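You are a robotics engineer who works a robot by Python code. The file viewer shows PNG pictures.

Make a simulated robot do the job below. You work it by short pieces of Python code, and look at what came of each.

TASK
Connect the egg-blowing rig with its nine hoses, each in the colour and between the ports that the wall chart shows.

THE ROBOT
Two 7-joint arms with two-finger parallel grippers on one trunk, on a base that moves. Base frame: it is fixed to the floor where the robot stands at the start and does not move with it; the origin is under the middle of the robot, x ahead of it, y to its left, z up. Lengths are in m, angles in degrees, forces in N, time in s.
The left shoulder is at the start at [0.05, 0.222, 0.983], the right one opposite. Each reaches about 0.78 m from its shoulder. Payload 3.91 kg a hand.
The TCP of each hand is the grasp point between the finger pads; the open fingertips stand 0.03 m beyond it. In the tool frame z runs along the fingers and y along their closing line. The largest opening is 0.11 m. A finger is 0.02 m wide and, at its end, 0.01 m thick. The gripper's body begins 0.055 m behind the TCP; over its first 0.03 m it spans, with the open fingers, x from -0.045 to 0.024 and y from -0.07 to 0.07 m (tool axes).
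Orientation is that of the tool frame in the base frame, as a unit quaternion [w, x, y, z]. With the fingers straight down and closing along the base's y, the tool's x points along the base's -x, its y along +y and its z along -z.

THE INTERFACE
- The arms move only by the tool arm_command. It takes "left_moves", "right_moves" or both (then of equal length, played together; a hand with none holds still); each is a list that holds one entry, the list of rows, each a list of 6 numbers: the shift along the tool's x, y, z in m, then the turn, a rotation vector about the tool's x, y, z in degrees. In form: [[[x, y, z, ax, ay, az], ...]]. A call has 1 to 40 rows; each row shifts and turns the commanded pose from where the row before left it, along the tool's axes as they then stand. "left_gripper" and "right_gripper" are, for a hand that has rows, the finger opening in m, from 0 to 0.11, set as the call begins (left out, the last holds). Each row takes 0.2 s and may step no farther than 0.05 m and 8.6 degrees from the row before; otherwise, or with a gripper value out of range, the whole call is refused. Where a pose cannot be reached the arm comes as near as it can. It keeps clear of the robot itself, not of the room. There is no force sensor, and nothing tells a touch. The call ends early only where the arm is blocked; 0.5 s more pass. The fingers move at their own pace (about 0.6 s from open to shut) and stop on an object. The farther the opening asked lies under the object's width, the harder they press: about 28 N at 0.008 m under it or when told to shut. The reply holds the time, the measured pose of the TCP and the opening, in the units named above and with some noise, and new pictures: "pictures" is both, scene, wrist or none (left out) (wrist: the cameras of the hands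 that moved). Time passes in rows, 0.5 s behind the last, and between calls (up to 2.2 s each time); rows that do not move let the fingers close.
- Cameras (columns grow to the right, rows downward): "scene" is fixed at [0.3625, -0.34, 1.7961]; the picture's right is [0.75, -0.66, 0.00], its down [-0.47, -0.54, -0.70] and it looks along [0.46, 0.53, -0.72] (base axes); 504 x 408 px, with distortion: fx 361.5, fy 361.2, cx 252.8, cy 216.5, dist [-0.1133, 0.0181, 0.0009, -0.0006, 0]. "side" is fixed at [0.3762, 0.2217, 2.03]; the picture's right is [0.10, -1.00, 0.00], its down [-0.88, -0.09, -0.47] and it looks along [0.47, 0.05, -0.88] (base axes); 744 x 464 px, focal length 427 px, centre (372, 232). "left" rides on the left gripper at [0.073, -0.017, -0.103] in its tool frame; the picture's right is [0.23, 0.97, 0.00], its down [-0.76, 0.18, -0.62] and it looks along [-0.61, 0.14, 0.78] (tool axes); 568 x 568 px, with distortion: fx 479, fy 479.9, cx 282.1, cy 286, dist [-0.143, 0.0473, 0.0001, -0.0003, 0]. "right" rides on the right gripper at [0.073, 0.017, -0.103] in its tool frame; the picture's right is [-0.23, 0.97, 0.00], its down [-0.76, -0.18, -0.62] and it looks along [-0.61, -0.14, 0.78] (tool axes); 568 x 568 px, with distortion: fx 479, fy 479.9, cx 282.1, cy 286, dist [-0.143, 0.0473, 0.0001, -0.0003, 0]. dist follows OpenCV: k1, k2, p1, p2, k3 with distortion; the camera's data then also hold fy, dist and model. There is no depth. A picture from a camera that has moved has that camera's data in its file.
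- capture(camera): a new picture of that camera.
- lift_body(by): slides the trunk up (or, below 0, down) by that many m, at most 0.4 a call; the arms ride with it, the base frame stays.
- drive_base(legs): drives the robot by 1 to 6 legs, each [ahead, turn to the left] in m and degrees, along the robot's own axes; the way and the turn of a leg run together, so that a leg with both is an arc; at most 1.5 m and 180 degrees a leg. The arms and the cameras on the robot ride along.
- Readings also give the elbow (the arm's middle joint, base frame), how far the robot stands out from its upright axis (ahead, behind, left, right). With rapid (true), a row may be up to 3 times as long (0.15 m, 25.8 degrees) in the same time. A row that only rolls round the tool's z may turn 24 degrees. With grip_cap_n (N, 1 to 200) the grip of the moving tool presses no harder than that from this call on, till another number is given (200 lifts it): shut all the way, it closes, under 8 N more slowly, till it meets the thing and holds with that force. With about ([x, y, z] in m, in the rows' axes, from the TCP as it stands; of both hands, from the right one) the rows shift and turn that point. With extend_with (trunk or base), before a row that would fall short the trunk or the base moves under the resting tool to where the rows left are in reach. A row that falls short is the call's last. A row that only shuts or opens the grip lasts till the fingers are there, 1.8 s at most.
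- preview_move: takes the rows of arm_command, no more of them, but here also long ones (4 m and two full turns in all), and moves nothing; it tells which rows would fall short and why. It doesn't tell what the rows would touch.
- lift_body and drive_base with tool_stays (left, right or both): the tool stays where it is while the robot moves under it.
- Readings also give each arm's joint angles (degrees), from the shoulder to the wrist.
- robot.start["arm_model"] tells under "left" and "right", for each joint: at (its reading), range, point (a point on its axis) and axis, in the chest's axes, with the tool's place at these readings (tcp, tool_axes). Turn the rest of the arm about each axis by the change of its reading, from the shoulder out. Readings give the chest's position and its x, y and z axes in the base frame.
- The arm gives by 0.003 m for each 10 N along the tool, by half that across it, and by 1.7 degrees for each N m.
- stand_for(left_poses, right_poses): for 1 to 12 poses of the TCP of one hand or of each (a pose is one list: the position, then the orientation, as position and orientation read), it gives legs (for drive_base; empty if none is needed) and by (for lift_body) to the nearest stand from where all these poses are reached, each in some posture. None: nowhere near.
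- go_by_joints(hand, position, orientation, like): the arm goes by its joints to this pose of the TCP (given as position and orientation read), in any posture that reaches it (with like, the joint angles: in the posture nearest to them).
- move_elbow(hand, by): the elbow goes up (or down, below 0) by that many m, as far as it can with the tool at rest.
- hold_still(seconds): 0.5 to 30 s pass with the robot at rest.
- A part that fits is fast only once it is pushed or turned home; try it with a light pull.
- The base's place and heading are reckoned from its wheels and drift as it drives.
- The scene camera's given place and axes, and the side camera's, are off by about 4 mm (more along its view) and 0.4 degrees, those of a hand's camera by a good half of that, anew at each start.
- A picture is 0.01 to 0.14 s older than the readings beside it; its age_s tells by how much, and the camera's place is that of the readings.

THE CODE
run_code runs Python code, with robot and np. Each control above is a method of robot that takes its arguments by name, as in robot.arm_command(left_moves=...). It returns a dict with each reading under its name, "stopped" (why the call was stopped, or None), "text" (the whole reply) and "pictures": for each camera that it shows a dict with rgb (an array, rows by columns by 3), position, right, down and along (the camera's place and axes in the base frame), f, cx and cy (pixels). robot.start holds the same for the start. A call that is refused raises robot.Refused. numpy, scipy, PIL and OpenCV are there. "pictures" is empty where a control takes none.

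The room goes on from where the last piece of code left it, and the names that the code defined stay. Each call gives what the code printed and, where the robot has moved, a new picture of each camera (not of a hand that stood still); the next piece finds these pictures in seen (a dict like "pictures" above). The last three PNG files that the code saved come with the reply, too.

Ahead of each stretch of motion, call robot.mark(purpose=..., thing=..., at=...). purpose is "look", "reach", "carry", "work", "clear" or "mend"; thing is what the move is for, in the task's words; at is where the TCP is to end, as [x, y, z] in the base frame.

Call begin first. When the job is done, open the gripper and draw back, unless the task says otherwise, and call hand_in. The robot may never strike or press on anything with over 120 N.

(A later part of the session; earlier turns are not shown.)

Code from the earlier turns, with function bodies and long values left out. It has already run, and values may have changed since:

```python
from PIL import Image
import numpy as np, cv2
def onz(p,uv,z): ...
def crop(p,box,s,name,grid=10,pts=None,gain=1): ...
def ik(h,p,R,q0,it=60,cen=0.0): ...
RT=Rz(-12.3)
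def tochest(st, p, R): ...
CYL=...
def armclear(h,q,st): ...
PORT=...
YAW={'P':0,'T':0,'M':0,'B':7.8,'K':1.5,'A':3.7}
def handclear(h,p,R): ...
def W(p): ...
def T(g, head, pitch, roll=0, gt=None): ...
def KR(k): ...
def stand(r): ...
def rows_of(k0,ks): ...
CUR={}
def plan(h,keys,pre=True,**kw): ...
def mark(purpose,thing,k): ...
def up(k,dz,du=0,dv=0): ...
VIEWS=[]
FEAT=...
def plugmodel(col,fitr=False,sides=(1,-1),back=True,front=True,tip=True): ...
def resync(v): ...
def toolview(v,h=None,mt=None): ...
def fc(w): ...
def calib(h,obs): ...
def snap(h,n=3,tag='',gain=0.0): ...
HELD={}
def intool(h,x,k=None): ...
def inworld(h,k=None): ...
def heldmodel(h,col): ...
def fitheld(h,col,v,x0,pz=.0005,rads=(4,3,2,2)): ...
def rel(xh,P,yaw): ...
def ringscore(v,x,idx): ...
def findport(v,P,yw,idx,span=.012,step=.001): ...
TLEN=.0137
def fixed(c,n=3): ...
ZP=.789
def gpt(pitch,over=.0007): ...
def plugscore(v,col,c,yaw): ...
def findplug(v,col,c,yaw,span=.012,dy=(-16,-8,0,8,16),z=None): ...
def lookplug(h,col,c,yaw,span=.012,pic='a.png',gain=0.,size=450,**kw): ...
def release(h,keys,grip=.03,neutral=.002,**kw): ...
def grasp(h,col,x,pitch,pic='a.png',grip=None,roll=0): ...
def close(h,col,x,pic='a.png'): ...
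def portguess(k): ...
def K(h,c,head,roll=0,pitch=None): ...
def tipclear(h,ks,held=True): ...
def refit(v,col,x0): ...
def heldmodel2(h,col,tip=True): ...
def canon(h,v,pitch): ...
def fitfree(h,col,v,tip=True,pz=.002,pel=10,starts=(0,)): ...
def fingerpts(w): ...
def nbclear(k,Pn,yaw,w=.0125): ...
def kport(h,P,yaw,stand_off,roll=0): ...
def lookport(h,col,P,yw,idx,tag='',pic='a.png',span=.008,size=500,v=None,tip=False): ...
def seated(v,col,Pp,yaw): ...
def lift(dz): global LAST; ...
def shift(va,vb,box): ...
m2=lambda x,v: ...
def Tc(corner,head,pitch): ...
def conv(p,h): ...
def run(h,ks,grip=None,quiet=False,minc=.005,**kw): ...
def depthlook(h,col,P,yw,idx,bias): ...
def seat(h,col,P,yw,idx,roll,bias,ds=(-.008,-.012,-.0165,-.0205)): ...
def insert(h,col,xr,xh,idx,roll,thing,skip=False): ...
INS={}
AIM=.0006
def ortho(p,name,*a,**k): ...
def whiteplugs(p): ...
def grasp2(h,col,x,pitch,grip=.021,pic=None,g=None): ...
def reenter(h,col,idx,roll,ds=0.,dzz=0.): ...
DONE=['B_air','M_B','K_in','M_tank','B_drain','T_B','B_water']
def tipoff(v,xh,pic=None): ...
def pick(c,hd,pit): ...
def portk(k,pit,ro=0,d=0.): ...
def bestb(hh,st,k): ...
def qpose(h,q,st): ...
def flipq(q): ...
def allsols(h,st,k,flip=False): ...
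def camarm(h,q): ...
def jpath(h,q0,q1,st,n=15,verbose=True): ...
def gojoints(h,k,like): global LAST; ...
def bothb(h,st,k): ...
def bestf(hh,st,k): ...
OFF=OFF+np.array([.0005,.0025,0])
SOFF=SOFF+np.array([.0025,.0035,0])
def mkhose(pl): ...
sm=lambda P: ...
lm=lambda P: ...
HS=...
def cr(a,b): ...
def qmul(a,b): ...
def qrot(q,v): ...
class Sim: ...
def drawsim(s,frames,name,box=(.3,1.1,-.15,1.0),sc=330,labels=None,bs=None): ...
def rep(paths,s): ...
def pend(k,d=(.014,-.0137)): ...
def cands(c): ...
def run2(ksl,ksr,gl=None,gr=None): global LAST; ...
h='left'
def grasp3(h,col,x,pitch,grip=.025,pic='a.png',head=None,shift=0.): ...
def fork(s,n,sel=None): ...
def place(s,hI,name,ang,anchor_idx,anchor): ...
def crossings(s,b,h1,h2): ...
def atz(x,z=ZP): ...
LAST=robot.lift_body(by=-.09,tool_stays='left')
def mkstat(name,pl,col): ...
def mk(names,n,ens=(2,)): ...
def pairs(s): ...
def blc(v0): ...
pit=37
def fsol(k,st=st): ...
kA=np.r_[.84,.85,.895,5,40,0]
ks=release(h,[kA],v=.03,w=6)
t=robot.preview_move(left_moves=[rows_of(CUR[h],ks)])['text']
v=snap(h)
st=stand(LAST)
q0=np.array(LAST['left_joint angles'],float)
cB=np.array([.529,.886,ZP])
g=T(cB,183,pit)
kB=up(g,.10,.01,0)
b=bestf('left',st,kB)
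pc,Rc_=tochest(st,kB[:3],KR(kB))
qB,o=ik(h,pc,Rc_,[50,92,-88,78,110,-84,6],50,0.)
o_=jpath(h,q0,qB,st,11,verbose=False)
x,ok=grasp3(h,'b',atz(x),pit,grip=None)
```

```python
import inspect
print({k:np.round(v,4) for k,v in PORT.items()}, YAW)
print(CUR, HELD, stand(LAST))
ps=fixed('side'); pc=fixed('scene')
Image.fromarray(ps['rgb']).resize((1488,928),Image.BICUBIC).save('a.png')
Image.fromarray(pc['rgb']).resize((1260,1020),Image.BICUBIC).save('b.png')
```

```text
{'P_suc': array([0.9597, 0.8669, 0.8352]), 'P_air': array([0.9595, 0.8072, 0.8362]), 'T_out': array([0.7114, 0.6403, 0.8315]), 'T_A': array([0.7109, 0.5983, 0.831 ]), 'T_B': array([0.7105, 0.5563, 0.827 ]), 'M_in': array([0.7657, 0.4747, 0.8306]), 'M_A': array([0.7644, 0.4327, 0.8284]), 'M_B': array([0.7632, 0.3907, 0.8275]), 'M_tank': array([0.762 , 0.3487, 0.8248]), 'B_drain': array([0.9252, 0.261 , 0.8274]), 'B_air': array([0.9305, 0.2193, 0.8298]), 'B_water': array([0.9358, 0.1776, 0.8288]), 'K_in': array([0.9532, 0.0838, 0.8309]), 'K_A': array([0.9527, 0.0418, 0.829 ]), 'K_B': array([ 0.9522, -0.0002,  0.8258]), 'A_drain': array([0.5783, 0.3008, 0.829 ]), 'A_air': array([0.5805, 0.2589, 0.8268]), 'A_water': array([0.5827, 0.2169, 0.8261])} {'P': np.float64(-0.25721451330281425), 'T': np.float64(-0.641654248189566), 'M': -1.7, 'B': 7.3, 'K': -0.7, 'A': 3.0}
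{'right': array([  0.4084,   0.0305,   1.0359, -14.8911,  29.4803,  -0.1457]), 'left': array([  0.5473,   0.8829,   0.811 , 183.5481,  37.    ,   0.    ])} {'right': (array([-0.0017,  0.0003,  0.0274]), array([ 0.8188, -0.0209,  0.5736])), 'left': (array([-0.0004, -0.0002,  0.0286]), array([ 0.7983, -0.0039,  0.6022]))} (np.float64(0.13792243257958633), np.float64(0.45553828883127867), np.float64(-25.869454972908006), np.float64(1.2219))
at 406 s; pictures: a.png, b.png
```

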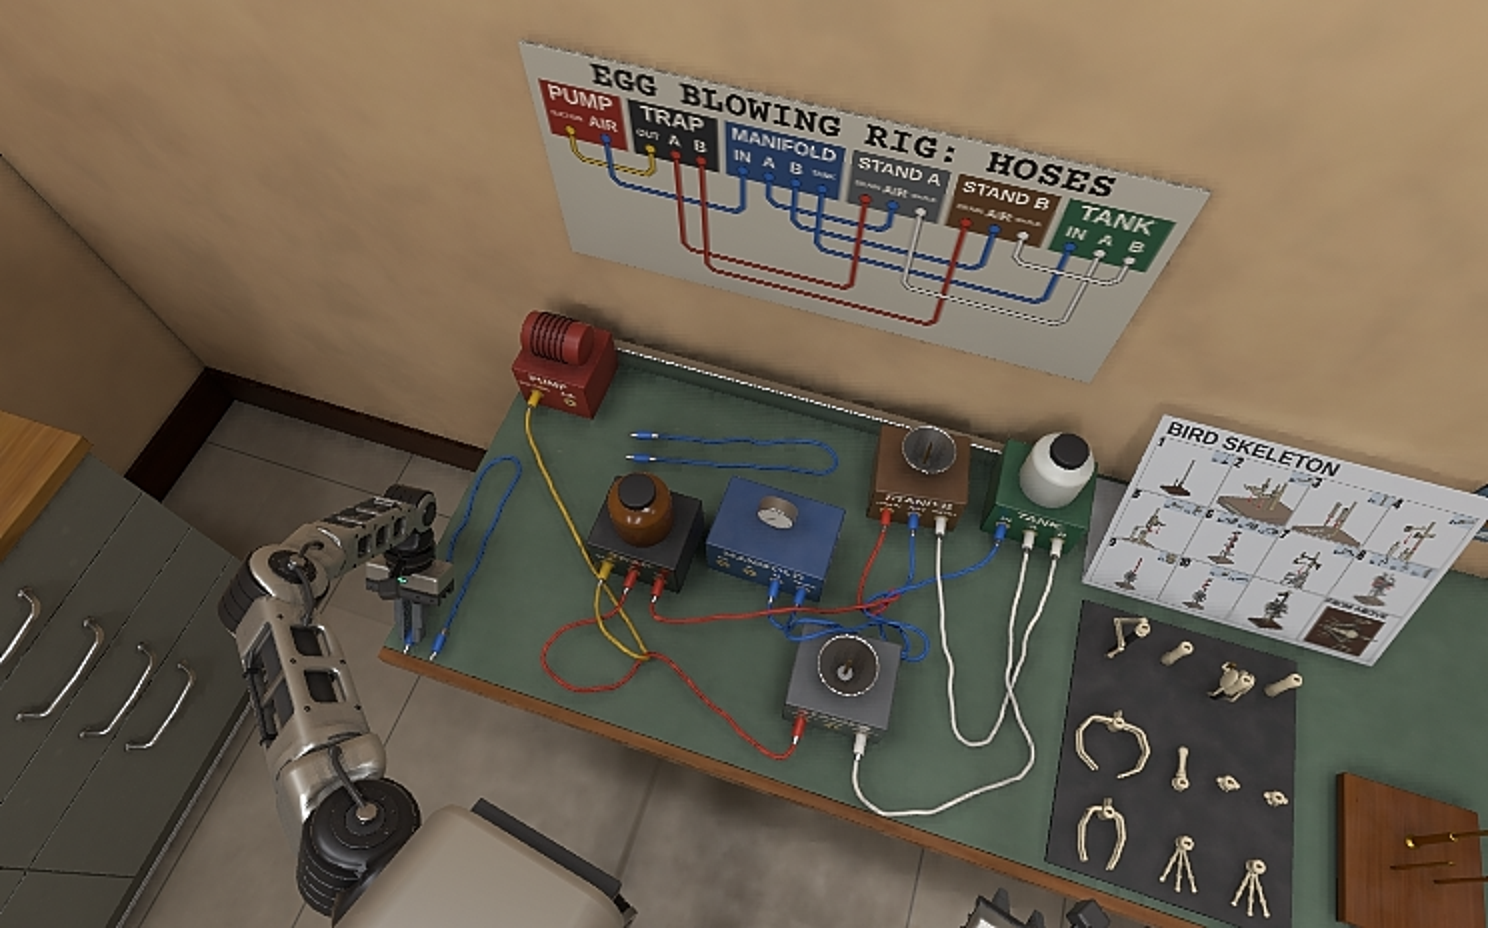

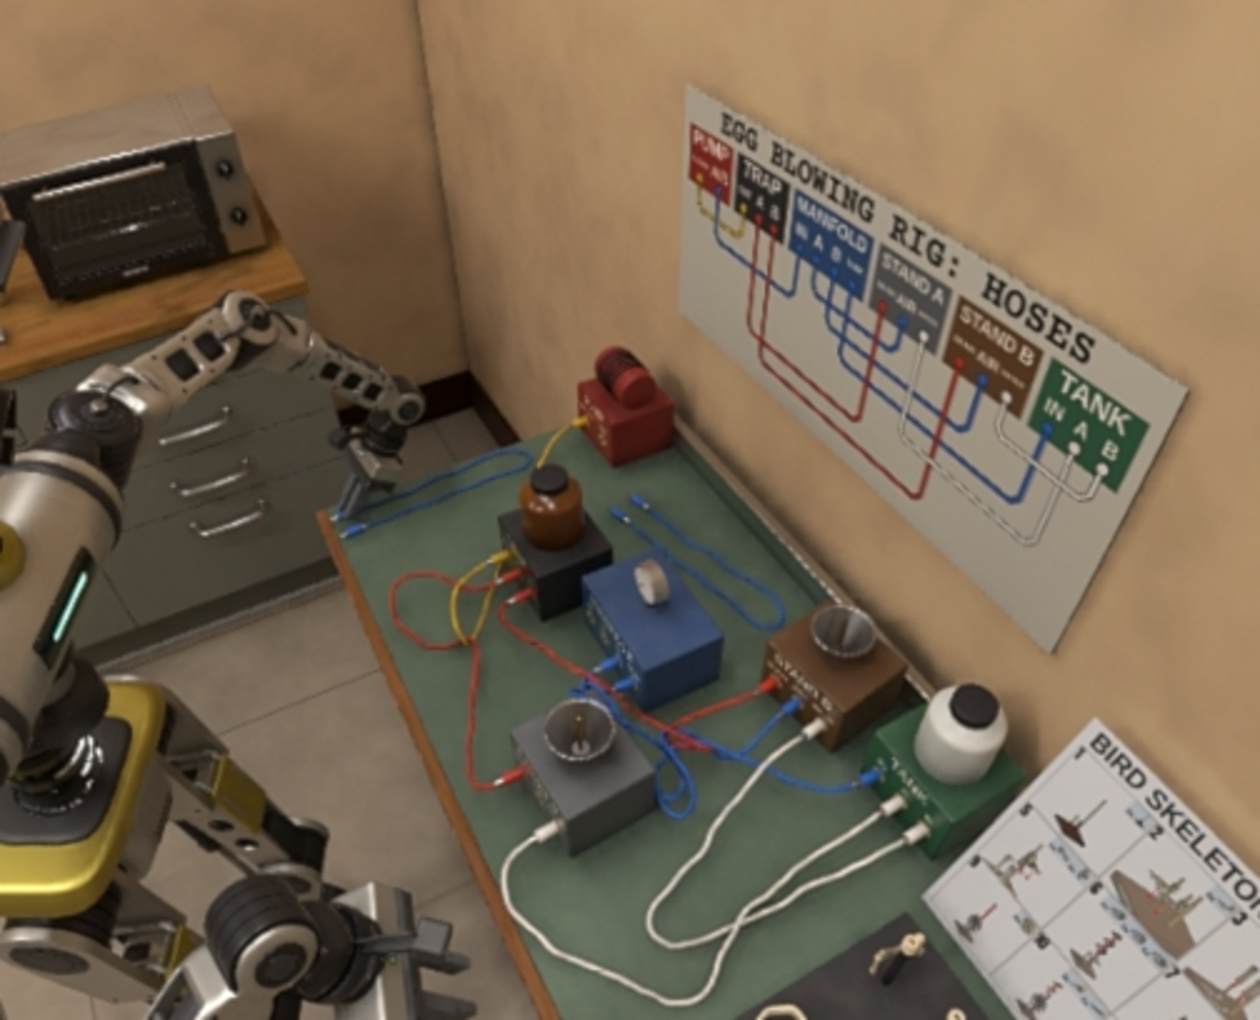

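```python
h='left'
P,yw=portguess('M_A')
path=[(.56,.886,.80,182),(.62,.876,.81,175),(.655,.77,.86,95),(.65,.60,.895,45),(.68,.455,.878,8),(.718,.43,.85,-2)]
for ro in (0,10,20,-10):
    keys=[K(h,p[:3],p[3],roll=ro*(i>=3)*min(1,(i-2)/2)) for i,p in enumerate(path)]+[kport(h,P,yw,.014,ro)]
    print(ro); ks=plan(h,keys,v=.035,w=7); tipclear(h,ks[5:])
    print([ (round(handclear(h,k[:3]-OFF,KR(k))[0],3)) for k in ks])
    k=kport(h,P,yw,-.0205,ro); print(handclear(h,k[:3]-OFF,KR(k)))
print(LAST['text'])
```

```text
0
rows 31 hand (np.float64(0.019), 'Tcyl:wrist', 12) arm 0.020 margin 18 bad [] q [  67.   39. -101.   92.   29.  -67.  -80.]
preview: every row is in reach
fingers/plug (0.011, 'M', 25)
[np.float64(0.049), np.float64(0.057), np.float64(0.063), np.float64(0.069), np.float64(0.074), np.float64(0.078), np.float64(0.082), np.float64(0.071), np.float64(0.053), np.float64(0.038), np.float64(0.027), np.float64(0.021), np.float64(0.019), np.float64(0.021), np.float64(0.027), np.float64(0.038), np.float64(0.038), np.float64(0.042), np.float64(0.042), np.float64(0.04), np.float64(0.046), np.float64(0.06), np.float64(0.077), np.float64(0.085), np.float64(0.089), np.float64(0.093), np.float64(0.091), np.float64(0.08), np.float64(0.062), np.float64(0.053), np.float64(0.048)]
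(np.float64(0.02785571473447939), 'M:body')
10
rows 31 hand (np.float64(0.019), 'Tcyl:wrist', 12) arm 0.020 margin 17 bad [] q [  70.   33. -105.   87.   33.  -74.  -84.]
preview: every row is in reach
fingers/plug (0.011, 'M', 25)
[np.float64(0.049), np.float64(0.057), np.float64(0.063), np.float64(0.069), np.float64(0.074), np.float64(0.078), np.float64(0.082), np.float64(0.07), np.float64(0.053), np.float64(0.038), np.float64(0.027), np.float64(0.021), np.float64(0.019), np.float64(0.021), np.float64(0.026), np.float64(0.036), np.float64(0.036), np.float64(0.039), np.float64(0.037), np.float64(0.036), np.float64(0.043), np.float64(0.058), np.float64(0.077), np.float64(0.081), np.float64(0.087), np.float64(0.093), np.float64(0.088), np.float64(0.068), np.float64(0.051), np.float64(0.042), np.float64(0.038)]
(np.float64(0.02822985088324234), 'M:body')
20
rows 31 hand (np.float64(0.019), 'Tcyl:wrist', 12) arm 0.020 margin 15 bad [] q [  72.   26. -109.   81.   37.  -81.  -88.]
preview: every row is in reach
fingers/plug (0.011, 'M', 25)
[np.float64(0.049), np.float64(0.057), np.float64(0.063), np.float64(0.069), np.float64(0.074), np.float64(0.078), np.float64(0.082), np.float64(0.069), np.float64(0.052), np.float64(0.037), np.float64(0.027), np.float64(0.021), np.float64(0.019), np.float64(0.021), np.float64(0.026), np.float64(0.035), np.float64(0.034), np.float64(0.036), np.float64(0.033), np.float64(0.032), np.float64(0.041), np.float64(0.057), np.float64(0.076), np.float64(0.077), np.float64(0.085), np.float64(0.094), np.float64(0.079), np.float64(0.058), np.float64(0.04), np.float64(0.027), np.float64(0.025)]
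(np.float64(0.02493641180174699), 'A:body')
-10
rows 31 hand (np.float64(0.019), 'Tcyl:wrist', 12) arm 0.021 margin 19 bad [] q [ 64.  44. -99.  95.  25. -58. -75.]
preview: every row is in reach
fingers/plug (0.011, 'M', 25)
[np.float64(0.049), np.float64(0.057), np.float64(0.063), np.float64(0.069), np.float64(0.074), np.float64(0.078), np.float64(0.082), np.float64(0.07), np.float64(0.053), np.float64(0.038), np.float64(0.027), np.float64(0.021), np.float64(0.019), np.float64(0.022), np.float64(0.029), np.float64(0.039), np.float64(0.04), np.float64(0.044), np.float64(0.045), np.float64(0.044), np.float64(0.051), np.float64(0.063), np.float64(0.078), np.float64(0.09), np.float64(0.092), np.float64(0.09), np.float64(0.087), np.float64(0.078), np.float64(0.059), np.float64(0.038), np.float64(0.032)]
(np.float64(0.027589659066212628), 'M:body')
time: 405.7
left_position: [0.7237, 0.744, 0.8081]
left_orientation: [-0.315, 0.071, 0.946, 0.024]
left_gripper_width: 0.0125
left_joint angles: [58.0, 77.1, -112.0, 58.9, 117.8, -78.8, 0.3]
left_elbow: [0.6384, 0.7421, 1.1701]
right_position: [0.4054, -0.0565, 1.0363]
right_orientation: [0.061, 0.94, -0.226, 0.248]
right_gripper_width: 0.0285
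right_joint angles: [27.1, 53.0, -18.7, 127.9, -127.2, 94.6, 31.2]
right_elbow: [0.0696, -0.0365, 1.0627]
left joints allow a turn about the tool's z of: [170.0, -170.0]
trunk travel left (down, up): [-0.463, 0.019]
robot x, y, heading: [0.2325, 0.4185, -38.0]
stands out: [0.462, 0.293, 0.674, 0.531]
chest position: [0.2318, 0.4157, 1.2219]
chest axes: [[0.7862, -0.618, 0.0], [0.618, 0.7862, 0.0], [0.0, 0.0, 1.0]]
at 406 s; pictures: scene, side
```

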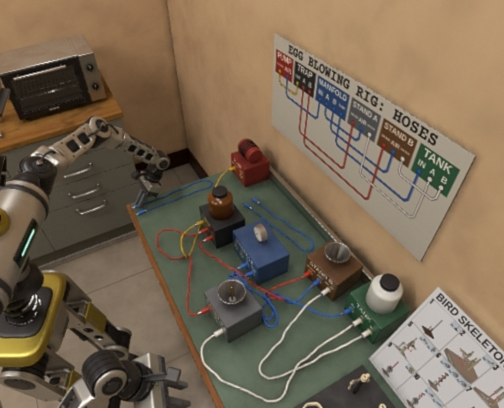

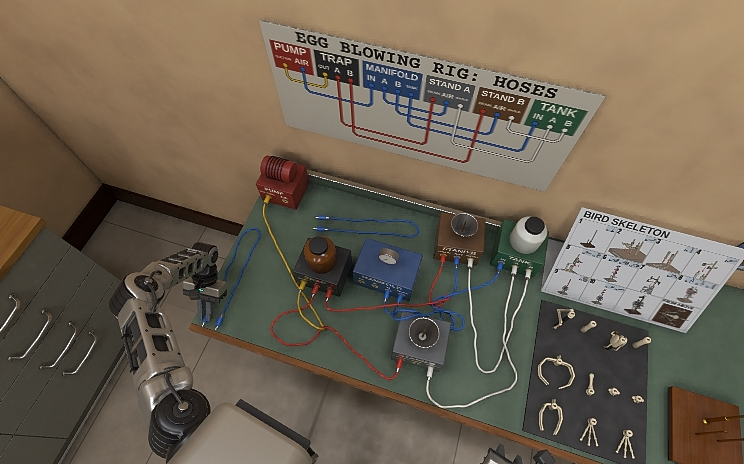

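```python
import time
print(CYL); print(HS['BL'][[0,1,-2,-1]])
cands=[path,
 [(.56,.886,.80,182),(.61,.878,.815,175),(.645,.78,.875,95),(.64,.60,.90,45),(.68,.455,.88,8),(.718,.43,.85,-2)],
 [(.56,.886,.80,182),(.61,.878,.815,172),(.635,.79,.87,95),(.635,.60,.90,42),(.68,.455,.88,8),(.718,.43,.85,-2)],
 [(.56,.886,.80,182),(.62,.878,.82,175),(.65,.785,.885,95),(.645,.60,.905,42),(.68,.455,.88,8),(.718,.43,.85,-2)]]
for pth in cands:
    keys=[K(h,p[:3],p[3]) for i,p in enumerate(pth)]+[kport(h,P,yw,.014,0)]
    ks=plan(h,keys,v=.035,w=7)
```

```text
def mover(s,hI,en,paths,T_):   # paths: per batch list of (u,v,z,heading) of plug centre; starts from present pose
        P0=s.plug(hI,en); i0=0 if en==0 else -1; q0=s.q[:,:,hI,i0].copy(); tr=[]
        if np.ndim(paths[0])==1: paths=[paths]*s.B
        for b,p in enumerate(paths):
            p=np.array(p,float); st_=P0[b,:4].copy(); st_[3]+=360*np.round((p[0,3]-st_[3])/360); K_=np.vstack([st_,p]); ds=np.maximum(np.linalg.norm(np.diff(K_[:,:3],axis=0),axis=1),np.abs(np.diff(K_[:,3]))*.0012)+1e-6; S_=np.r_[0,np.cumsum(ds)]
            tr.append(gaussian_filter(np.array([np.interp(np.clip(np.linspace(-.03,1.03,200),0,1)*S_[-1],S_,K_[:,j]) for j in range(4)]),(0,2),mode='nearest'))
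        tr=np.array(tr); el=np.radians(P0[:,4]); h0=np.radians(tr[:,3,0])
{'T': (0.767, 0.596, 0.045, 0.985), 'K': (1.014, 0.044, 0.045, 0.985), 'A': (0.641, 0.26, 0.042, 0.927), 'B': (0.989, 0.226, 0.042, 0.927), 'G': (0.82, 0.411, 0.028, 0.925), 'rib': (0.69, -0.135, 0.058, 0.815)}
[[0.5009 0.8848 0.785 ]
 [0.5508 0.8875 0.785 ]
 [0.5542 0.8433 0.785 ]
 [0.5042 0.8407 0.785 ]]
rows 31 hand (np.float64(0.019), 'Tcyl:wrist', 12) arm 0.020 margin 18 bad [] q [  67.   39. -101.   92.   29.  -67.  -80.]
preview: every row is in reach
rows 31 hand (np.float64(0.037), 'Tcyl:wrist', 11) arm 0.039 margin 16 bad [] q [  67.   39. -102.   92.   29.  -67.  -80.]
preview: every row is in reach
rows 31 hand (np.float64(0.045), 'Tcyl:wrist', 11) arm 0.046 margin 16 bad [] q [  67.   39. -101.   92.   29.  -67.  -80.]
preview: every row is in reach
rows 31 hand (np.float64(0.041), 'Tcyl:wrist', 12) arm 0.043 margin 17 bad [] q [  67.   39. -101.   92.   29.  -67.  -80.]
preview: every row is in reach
at 406 s; pictures: scene, side
```

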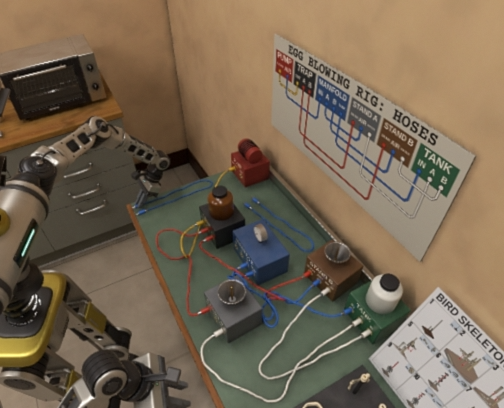

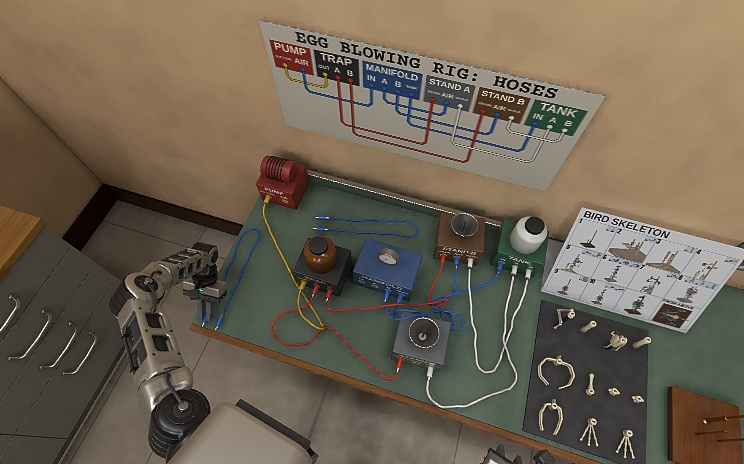

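```python
t0=time.time()
s=mk(['BL','R2','Y2','TB'],4,ens=(0,2))
s.carry(0,0,rep([p+pend('M_A') for p in cands],s),3.0,.5)
print(time.time()-t0,len(s.hist)); print(np.round(s.plug(0,1),3))
n=len(s.hist); drawsim(s,[n//2,n-1],'a.png',box=(.35,1.05,.15,1.05),sc=400)
```

```text
10.114333868026733 1
[[  0.548   0.863   0.788 111.069   0.   ]
 [  0.549   0.867   0.788 107.078   0.   ]
 [  0.537   0.864   0.788 114.164   0.   ]
 [  0.549   0.866   0.788 107.358   0.   ]
 [  0.537   0.861   0.788 117.842   0.   ]
 [  0.536   0.869   0.788 110.723   0.   ]
 [  0.544   0.867   0.788 114.377   0.   ]
 [  0.543   0.866   0.788 108.751   0.   ]]
at 406 s; pictures: a.png
```

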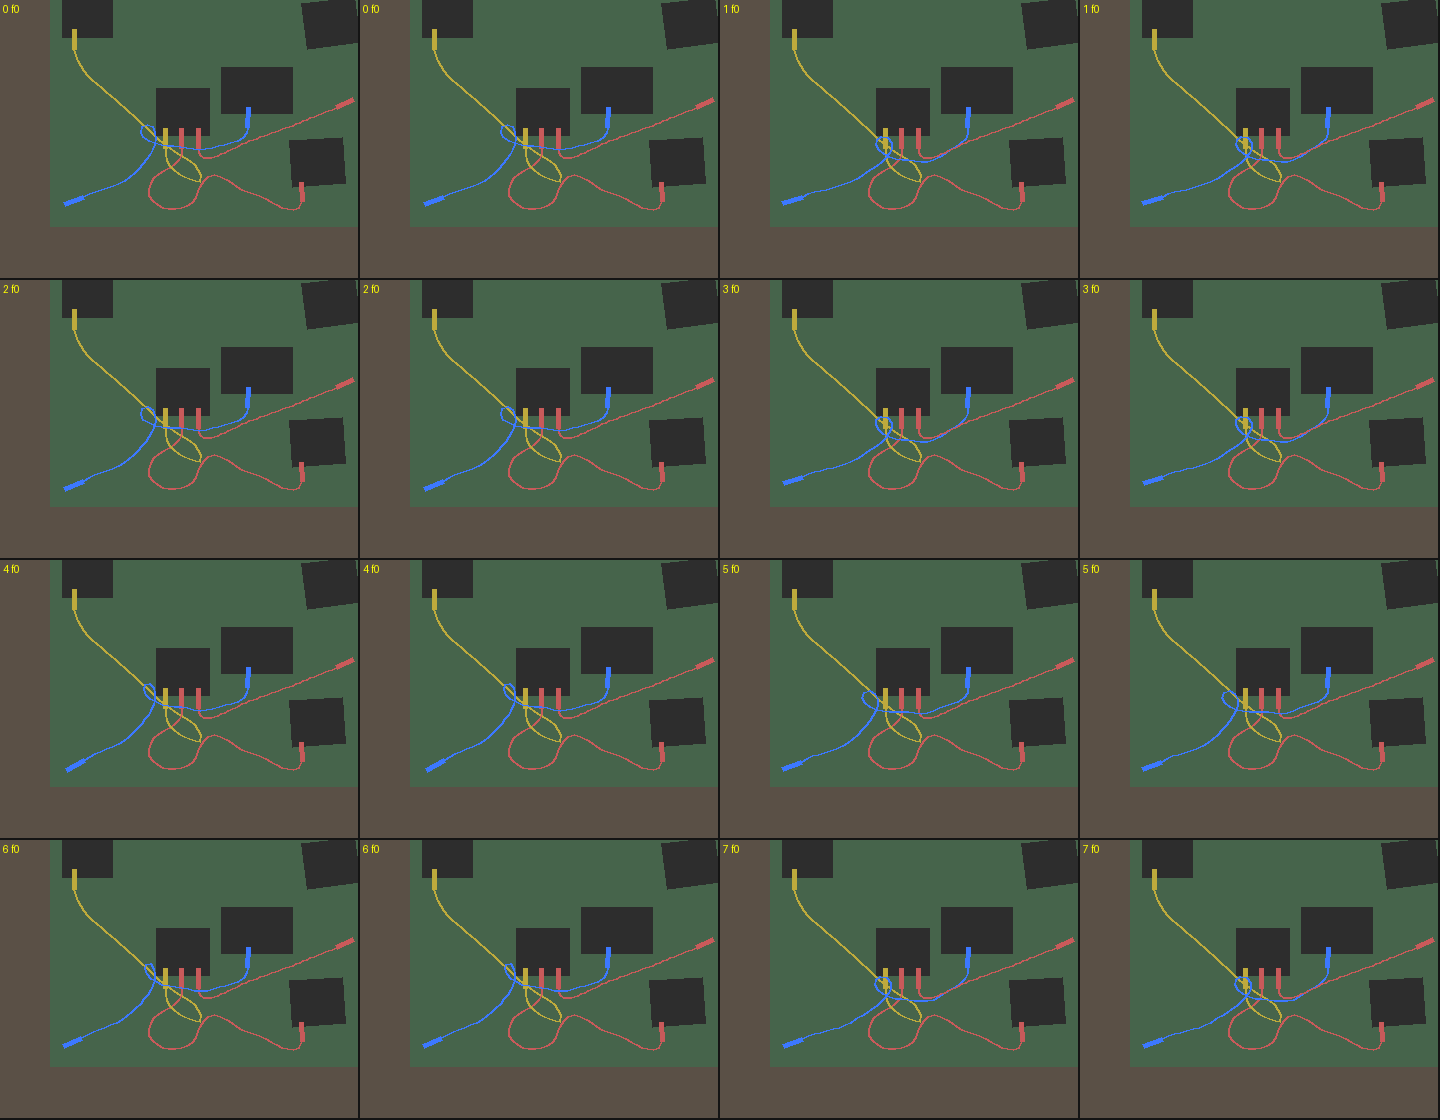

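```python
keys=[K(h,p[:3],p[3]) for p in cands[3]]+[kport(h,P,yw,.014,0)]
ks=plan(h,keys,v=.035,w=7,pre=False)
t=robot.preview_move(left_moves=[rows_of(CUR[h],ks)])['text']; assert t.startswith('every'),t
mark('carry','blue hose plug to manifold port A',ks[-1]); run(h,ks)
v=snap(h,gain=.7); print(np.round(v['err']*[1e3,1e3,1e3,1,1,1],1))
xr,xh=lookport(h,'blue',P,yw,[-2,-1,0,1],pic='a.png')
ortho(fixed('side'),'b.png',v0=.15,v1=1.0)
```

```text
rows 31 hand (np.float64(0.041), 'Tcyl:wrist', 12) arm 0.043 margin 17 bad [] q [  67.   39. -101.   92.   29.  -67.  -80.]
t=412.4 err mm [ 0.2  0.  -1.4] deg [-0.08  0.26 -0.08] w=0.0125 q=[83.3, 33.7, -124.7, 92.1, 36.9, -58.8, -66.8] zc=1.2186 stop=None
[ 0.   0.  -1.2  0.  -0.3 -0.1]
Traceback (most recent call last):
  File "code47", line 17, in fitfree
    x,e=fitmodel([q],m,x0+[0,0,0,0,el],[.003,.003,pz,4,pel],rads=(7,5,3,2,2)); res.append((-e[1],e[0],x,e))
        ~~~~~~~~^^^^^^^^^^^^^^^^^^^^^^^^^^^^^^^^^^^^^^^^^^^^^^^^^^^^^^^^^^^^^
  File "code18", line 15, in fitmodel
    M0=model(x,v); P=np.vstack([m[0] for m in M0]); a=proj(v,P); n=unit(proj(v,np.vstack([m[1] for m in M0]))-a); d=[];s=[];i=0
  File "code47", line 6, in m
    out=m0(x,v)
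  File "code26", line 13, in m
    d=rad(np.array([sd*np.arccos(r/D)])); P=c+np.outer(np.linspace(-.42,.45,16)*L,a)+d*r; out.append((P,P+d*.0005,FEAT[col]))
                                                                                                                  ~~~~^^^^^
KeyError: 'blue'
at 414 s; pictures: scene, left, side
```

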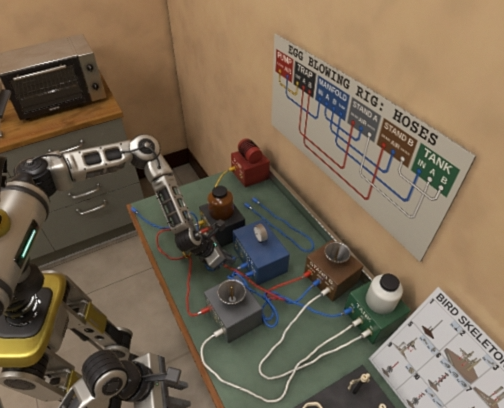

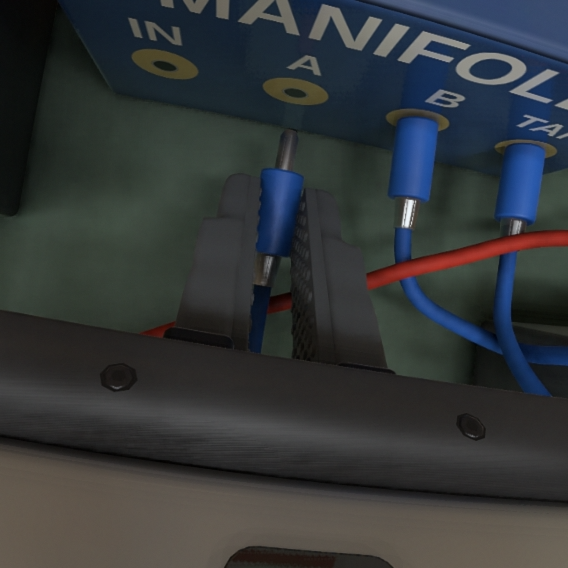

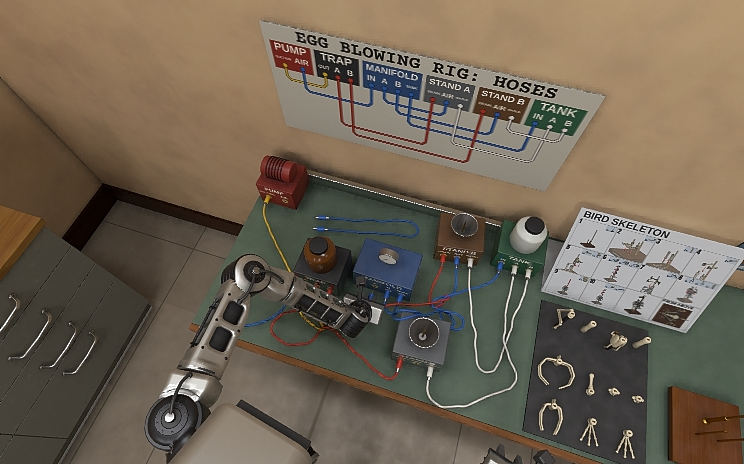

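```python
print(FEAT.keys())
BLU=[k for k in FEAT if k.lower().startswith('b')][0]; print(BLU)
xr,xh=lookport(h,BLU,P,yw,[-2,-1,0,1],pic='a.png')
ortho(fixed('side'),'b.png',v0=.15,v1=1.0)
```

```text
dict_keys(['b', 'r', 'y', 'w'])
b
  free fit [-0.2  0.1  0.2 -0.3 -0.8] (0.07, 32, 32)
port [ 0.767   0.43    0.8236 -1.2387] (0.21, 136, 160) plug moved [-0.2  0.   0.1 -0.3 -0. ] (0.21, 32, 32) tip rel [-13.24  -0.74  -1.05] yaw/el rel -0.7 -0.2 err [ 0.   0.1 -0.3]
at 414 s; pictures: a.png, b.png
```

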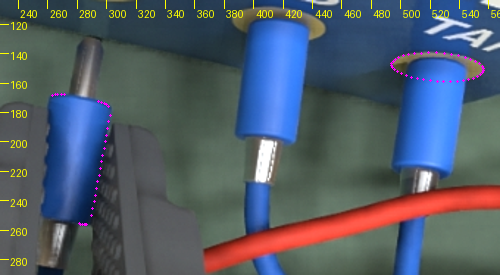

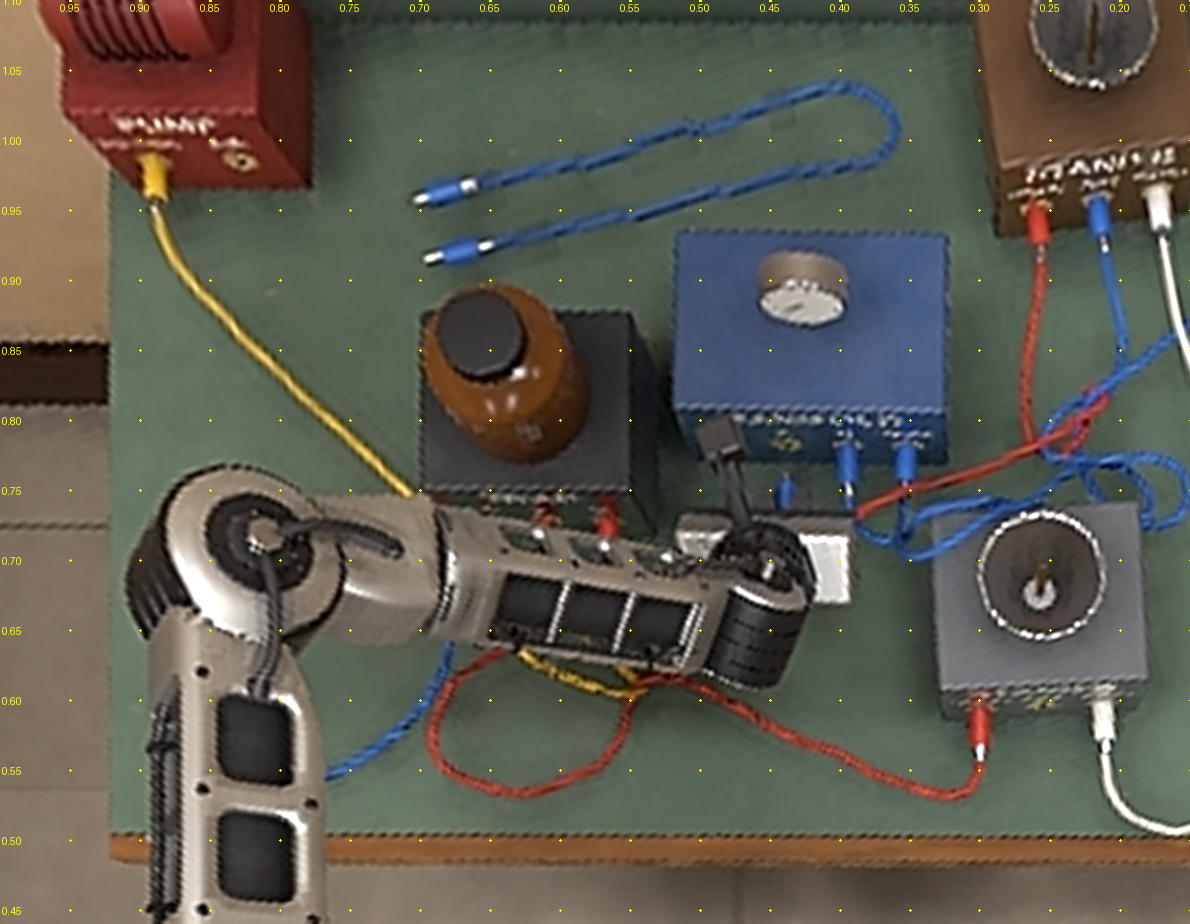

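```python
st=stand(LAST); print(armclear(h,np.array(LAST['left_joint angles']),(st[0]-OFF[0],st[1]-OFF[1],st[2],st[3])), RT.T@np.array(LAST['left_elbow']))
assert armclear(h,np.array(LAST['left_joint angles']),(st[0]-OFF[0],st[1]-OFF[1],st[2],st[3]))>.035
ok=insert(h,'b',xr,xh,[-2,-1,0,1],0,'blue hose plug into manifold port A')
```

```text
0.10365890208721074 [0.572  0.6572 1.1774]
  free fit [-0.1  0.   0.3  0.  -1.1] (0.09, 32, 32)
port [ 0.7684  0.4304  0.8237 -0.8896] (0.23, 132, 160) plug moved [-0.   0.   0.1  0.  -0. ] (0.21, 32, 32) tip rel [-3.49 -0.35  0.52] yaw/el rel -0.3 -0.0 err [-1.3 -0.9 -0.8]
  free fit [-0.   0.   0.2 -0.1 -1. ] (0.11, 32, 32)
port [ 0.7729  0.4304  0.8228 -0.756 ] (0.32, 127, 160) plug moved [-0.   0.   0.1 -0.1 -0. ] (0.19, 32, 32) tip rel [-0.02 -0.18  1.64] yaw/el rel -0.6 -0.0 err [-5.9 -0.7  0.9]
NOT IN
at 416 s; pictures: scene, left, side, a.png
```

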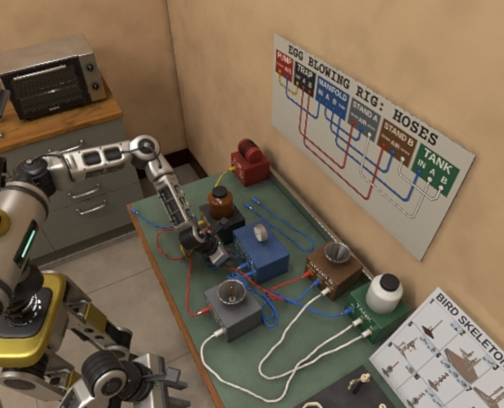

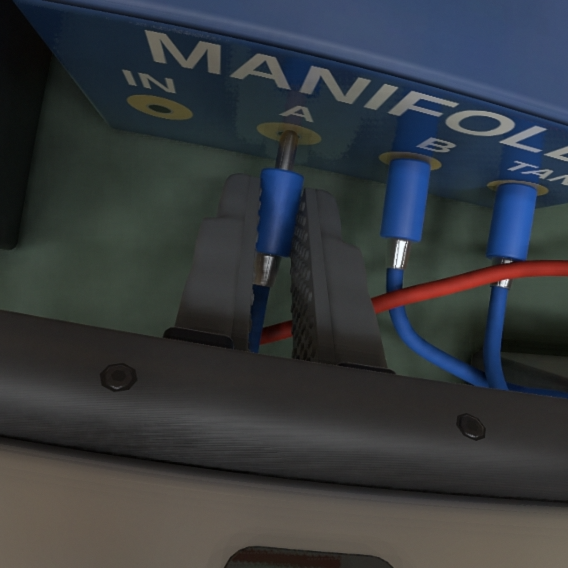

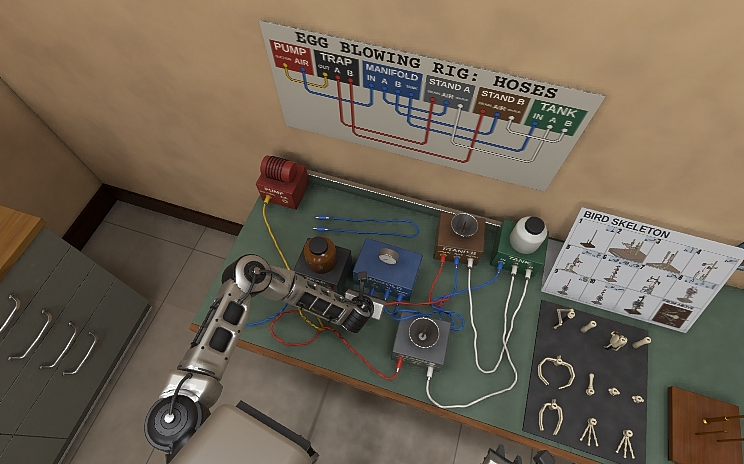

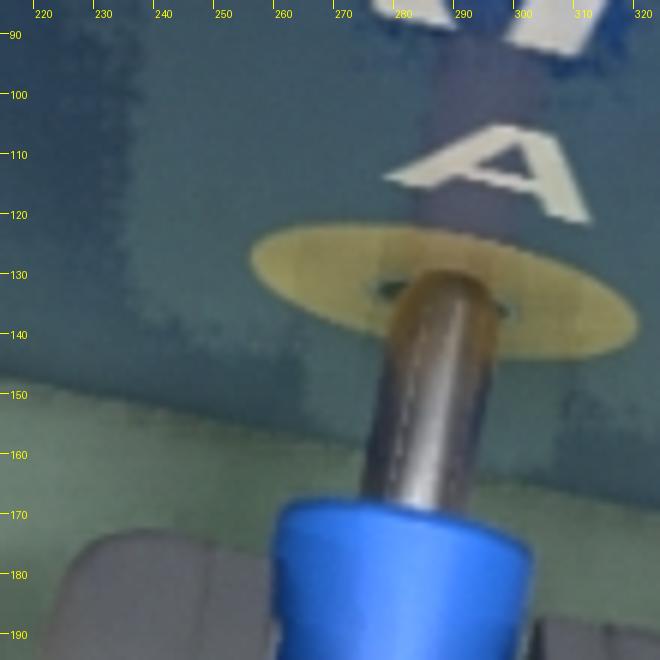

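```python
print(AIM, INS['P'])
mark('mend','blue hose plug into manifold port A',kport(h,INS['P'],INS['yw'],-TLEN,0))
ok=reenter(h,'b',[-2,-1,0,1],0,ds=.0002,dzz=-.0012)
```

```text
0.0006 [0.7684 0.4304 0.8243]
  free fit [ 0.  -0.   0.  -0.  -3.2] (0.17, 32, 32)
port [ 0.7696  0.4304  0.823  -0.8936] (0.45, 113, 160) plug moved [ 0.1  0.   0.1  0.2 -0. ] (0.26, 32, 32) tip rel [3.41 0.17 0.24] yaw/el rel -0.2 -0.0 err [-3.9 -1.  -0.6]
depth 13.01 (coarse 13.0) [0.11 0.19] (0.34, 110, 160) slip 0.0 lag 7.5 err [-9.1 -0.7 -0.1]
depth 13.50 (coarse 13.4) [ 0.03 -0.04] (0.31, 107, 160) slip -0.1 lag 9.4 err [-11.4  -0.3   0.5]
depth 13.53 (coarse 13.6) [-0.02 -0.18] (0.31, 107, 160) slip -0.1 lag -2.1 err [-0.4 -0.8 -0.9]
HOLDS 13.5 13.53
at 420 s; pictures: scene, left, side, a.png
```

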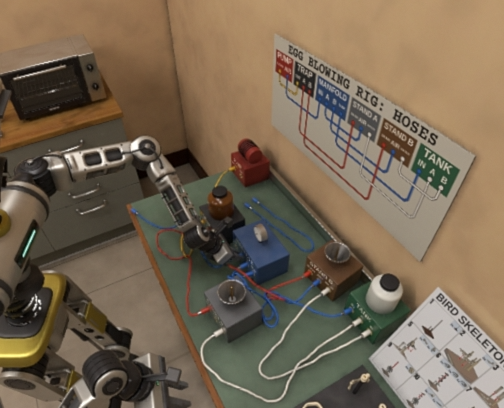

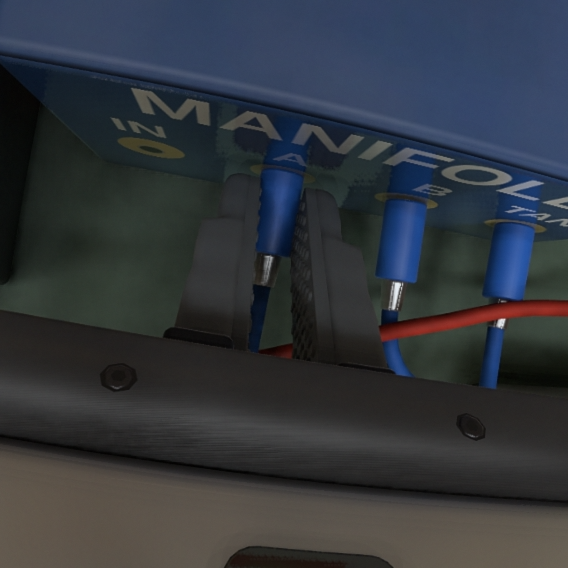

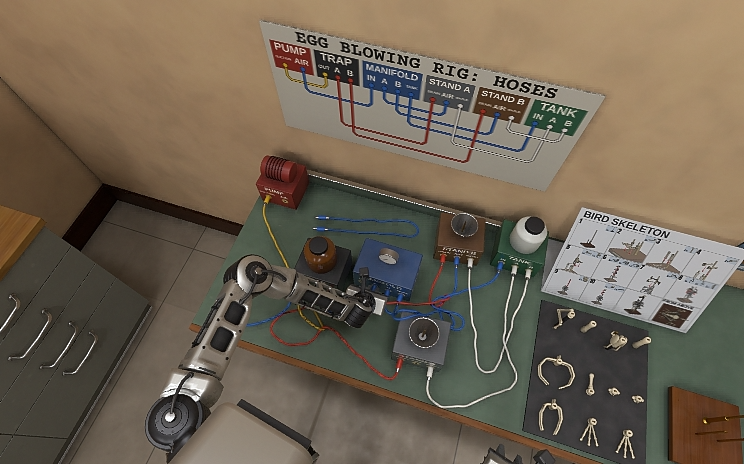

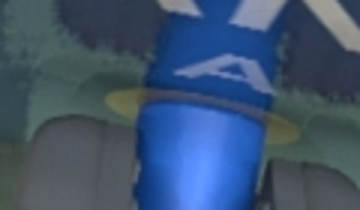

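```python
DONE.append('M_A') if isinstance(DONE,list) else None; print(DONE)
pc=fixed('scene',6); ortho(pc,'a.png',u0=.44,u1=.85,v0=.45,v1=1.0,z=.789,s=1800,gain=1.4); crop(pc,(115,185,235,275),9,'b.png',gain=1.4)
```

```text
['B_air', 'M_B', 'K_in', 'M_tank', 'B_drain', 'T_B', 'B_water', 'K_B', 'K_A', 'A_water', 'T_A', 'A_drain', 'T_out', 'P_suc', 'M_A']
at 420 s; pictures: a.png, b.png
```

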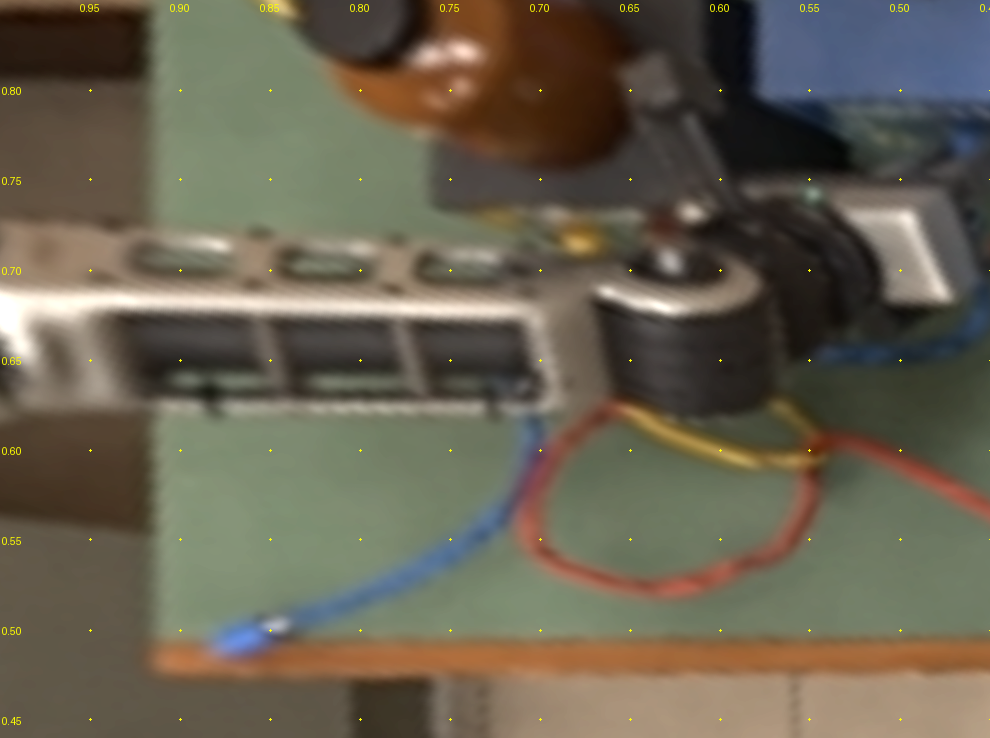

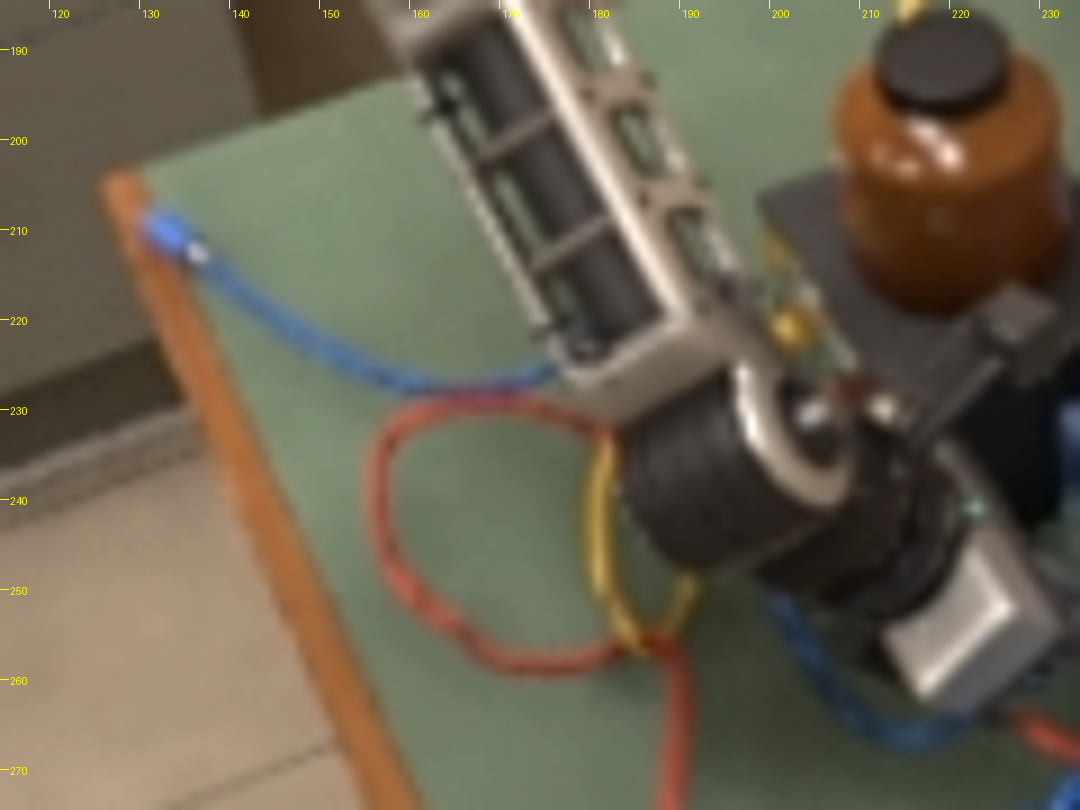

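```python
h='left'
c2=np.array([.505,.866]); hd2=110
for pit in (37,33,30):
    g=pick(c2,hd2,pit); pre=up(g,.035); 
    keys=[np.r_[.675,.46,.925,8,36,0],np.r_[.58,.66,.935,60,pit,0],up(g,.075,.005,-.03),pre]
    ks=release(h,keys,v=.04,w=7.5); 
    print(robot.preview_move(left_moves=[rows_of(CUR[h],np.vstack([ks,g]))])['text']); tipclear(h,ks[3:],held=False)
    st=stand(LAST); print(pit,bestf(h,st,g),bestf(h,st,portk('A_air',pit,0,.014)),bestf(h,st,portk('A_air',pit,0,-.02)))
```

```text
rows 22 hand (np.float64(0.035), 'M:body', 0) arm 0.097 margin 11 bad [] q [  52.   91. -101.  112.   59.  -82.  -10.]
every row is in reach
fingers/plug (0.022, 'M', 0)
37 (np.float64(37.609014710902), array([  47.0252,   85.4113, -100.539 ,  105.9487,   58.0961,  -77.391 ,   -7.9064])) (np.float64(23.63050382526334), array([  68.0947,    0.6305, -107.8857,   81.843 ,   37.2077,  -89.3129,  -56.8162])) (np.float64(26.704610405525344), array([  64.1004,    3.8588, -100.5179,   78.4435,   31.5393,  -88.2954,  -65.1472]))
rows 22 hand (np.float64(0.035), 'M:body', 0) arm 0.097 margin 15 bad [] q [ 51.  93. -99. 113.  60. -77. -12.]
every row is in reach
fingers/plug (0.022, 'M', 0)
33 (np.float64(36.792032093385615), array([ 17.8187,  88.0342, -70.6338, 107.208 ,  58.0114, -73.65  ,  -9.9062])) (np.float64(25.329709850545555), array([  64.8644,    2.9046, -101.5095,   81.9634,   36.1523,  -89.6703,  -62.1646])) (np.float64(27.818636373194003), array([ 64.967 ,   4.8186, -99.3503,  78.273 ,  35.7093, -86.369 , -67.1418]))
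rows 22 hand (np.float64(0.035), 'M:body', 0) arm 0.097 margin 15 bad [] q [ 50.  95. -99. 113.  61. -74. -13.]
every row is in reach
fingers/plug (0.022, 'M', 0)
30 (np.float64(36.04556920512684), array([ 16.274 ,  90.0862, -70.0047, 107.9544,  59.0876, -69.1584, -10.5691])) (np.float64(26.738469075807842), array([  65.368 ,    3.7385, -100.496 ,   81.826 ,   39.0373,  -88.1302,  -63.7133])) (np.float64(28.488818006479057), array([ 65.4942,   5.4888, -98.4179,  77.9032,  38.8168, -84.9915, -68.8616]))
at 420 s; pictures: scene, side
```

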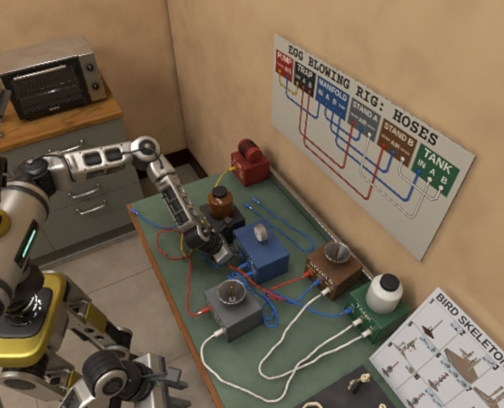

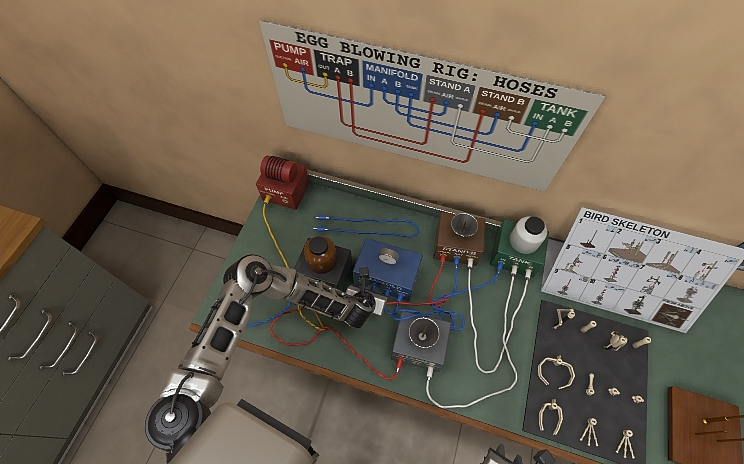

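```python
for pit in (37,35,33,30):
    k=portk('A_air',pit,0,-.004); print(pit,handclear(h,k[:3]-OFF,KR(k)))
pit=36
g=pick(c2,hd2,pit); pre=up(g,.035)
keys=[np.r_[.675,.46,.925,8,36,0],np.r_[.58,.66,.935,60,pit,0],up(g,.075,.005,-.03),pre]
ks=release(h,keys,v=.04,w=7.5)
t=robot.preview_move(left_moves=[rows_of(CUR[h],ks)])['text']; assert t.startswith('every'),t
mark('reach','other plug of the blue hose',g); run(h,ks,grip=.026)
ps=fixed('side'); ortho(ps,'b.png',v0=.15,v1=1.0)
x=lookplug(h,'b',np.r_[c2+SOFF[:2],ZP],hd2,span=.016,gain=.7)
```

```text
37 (np.float64(0.03531128406882907), 'A:body')
35 (np.float64(0.0335760653019166), 'A:body')
33 (np.float64(0.03180091666427599), 'A:body')
30 (np.float64(0.029068068860278136), 'A:body')
rows 22 hand (np.float64(0.035), 'M:body', 0) arm 0.097 margin 12 bad [] q [  51.   91. -100.  112.   59.  -81.  -10.]
t=424.3 err mm [-2.5 -0.6  1.1] deg [ 0.07 -0.24 -0.11] w=0.0264 q=[80.7, 91.3, -129.5, 111.7, 58.5, -80.7, -10.4] zc=1.223 stop=None
plug [  0.5092   0.8589   0.7895 112.7669] r 6.71 (0.03, 52, 52) above corner -27.6 err [-2.5  0.3  1.5 -0.2 -0.  -0.2]
at 424 s; pictures: scene, left, side, b.png, a.png
```

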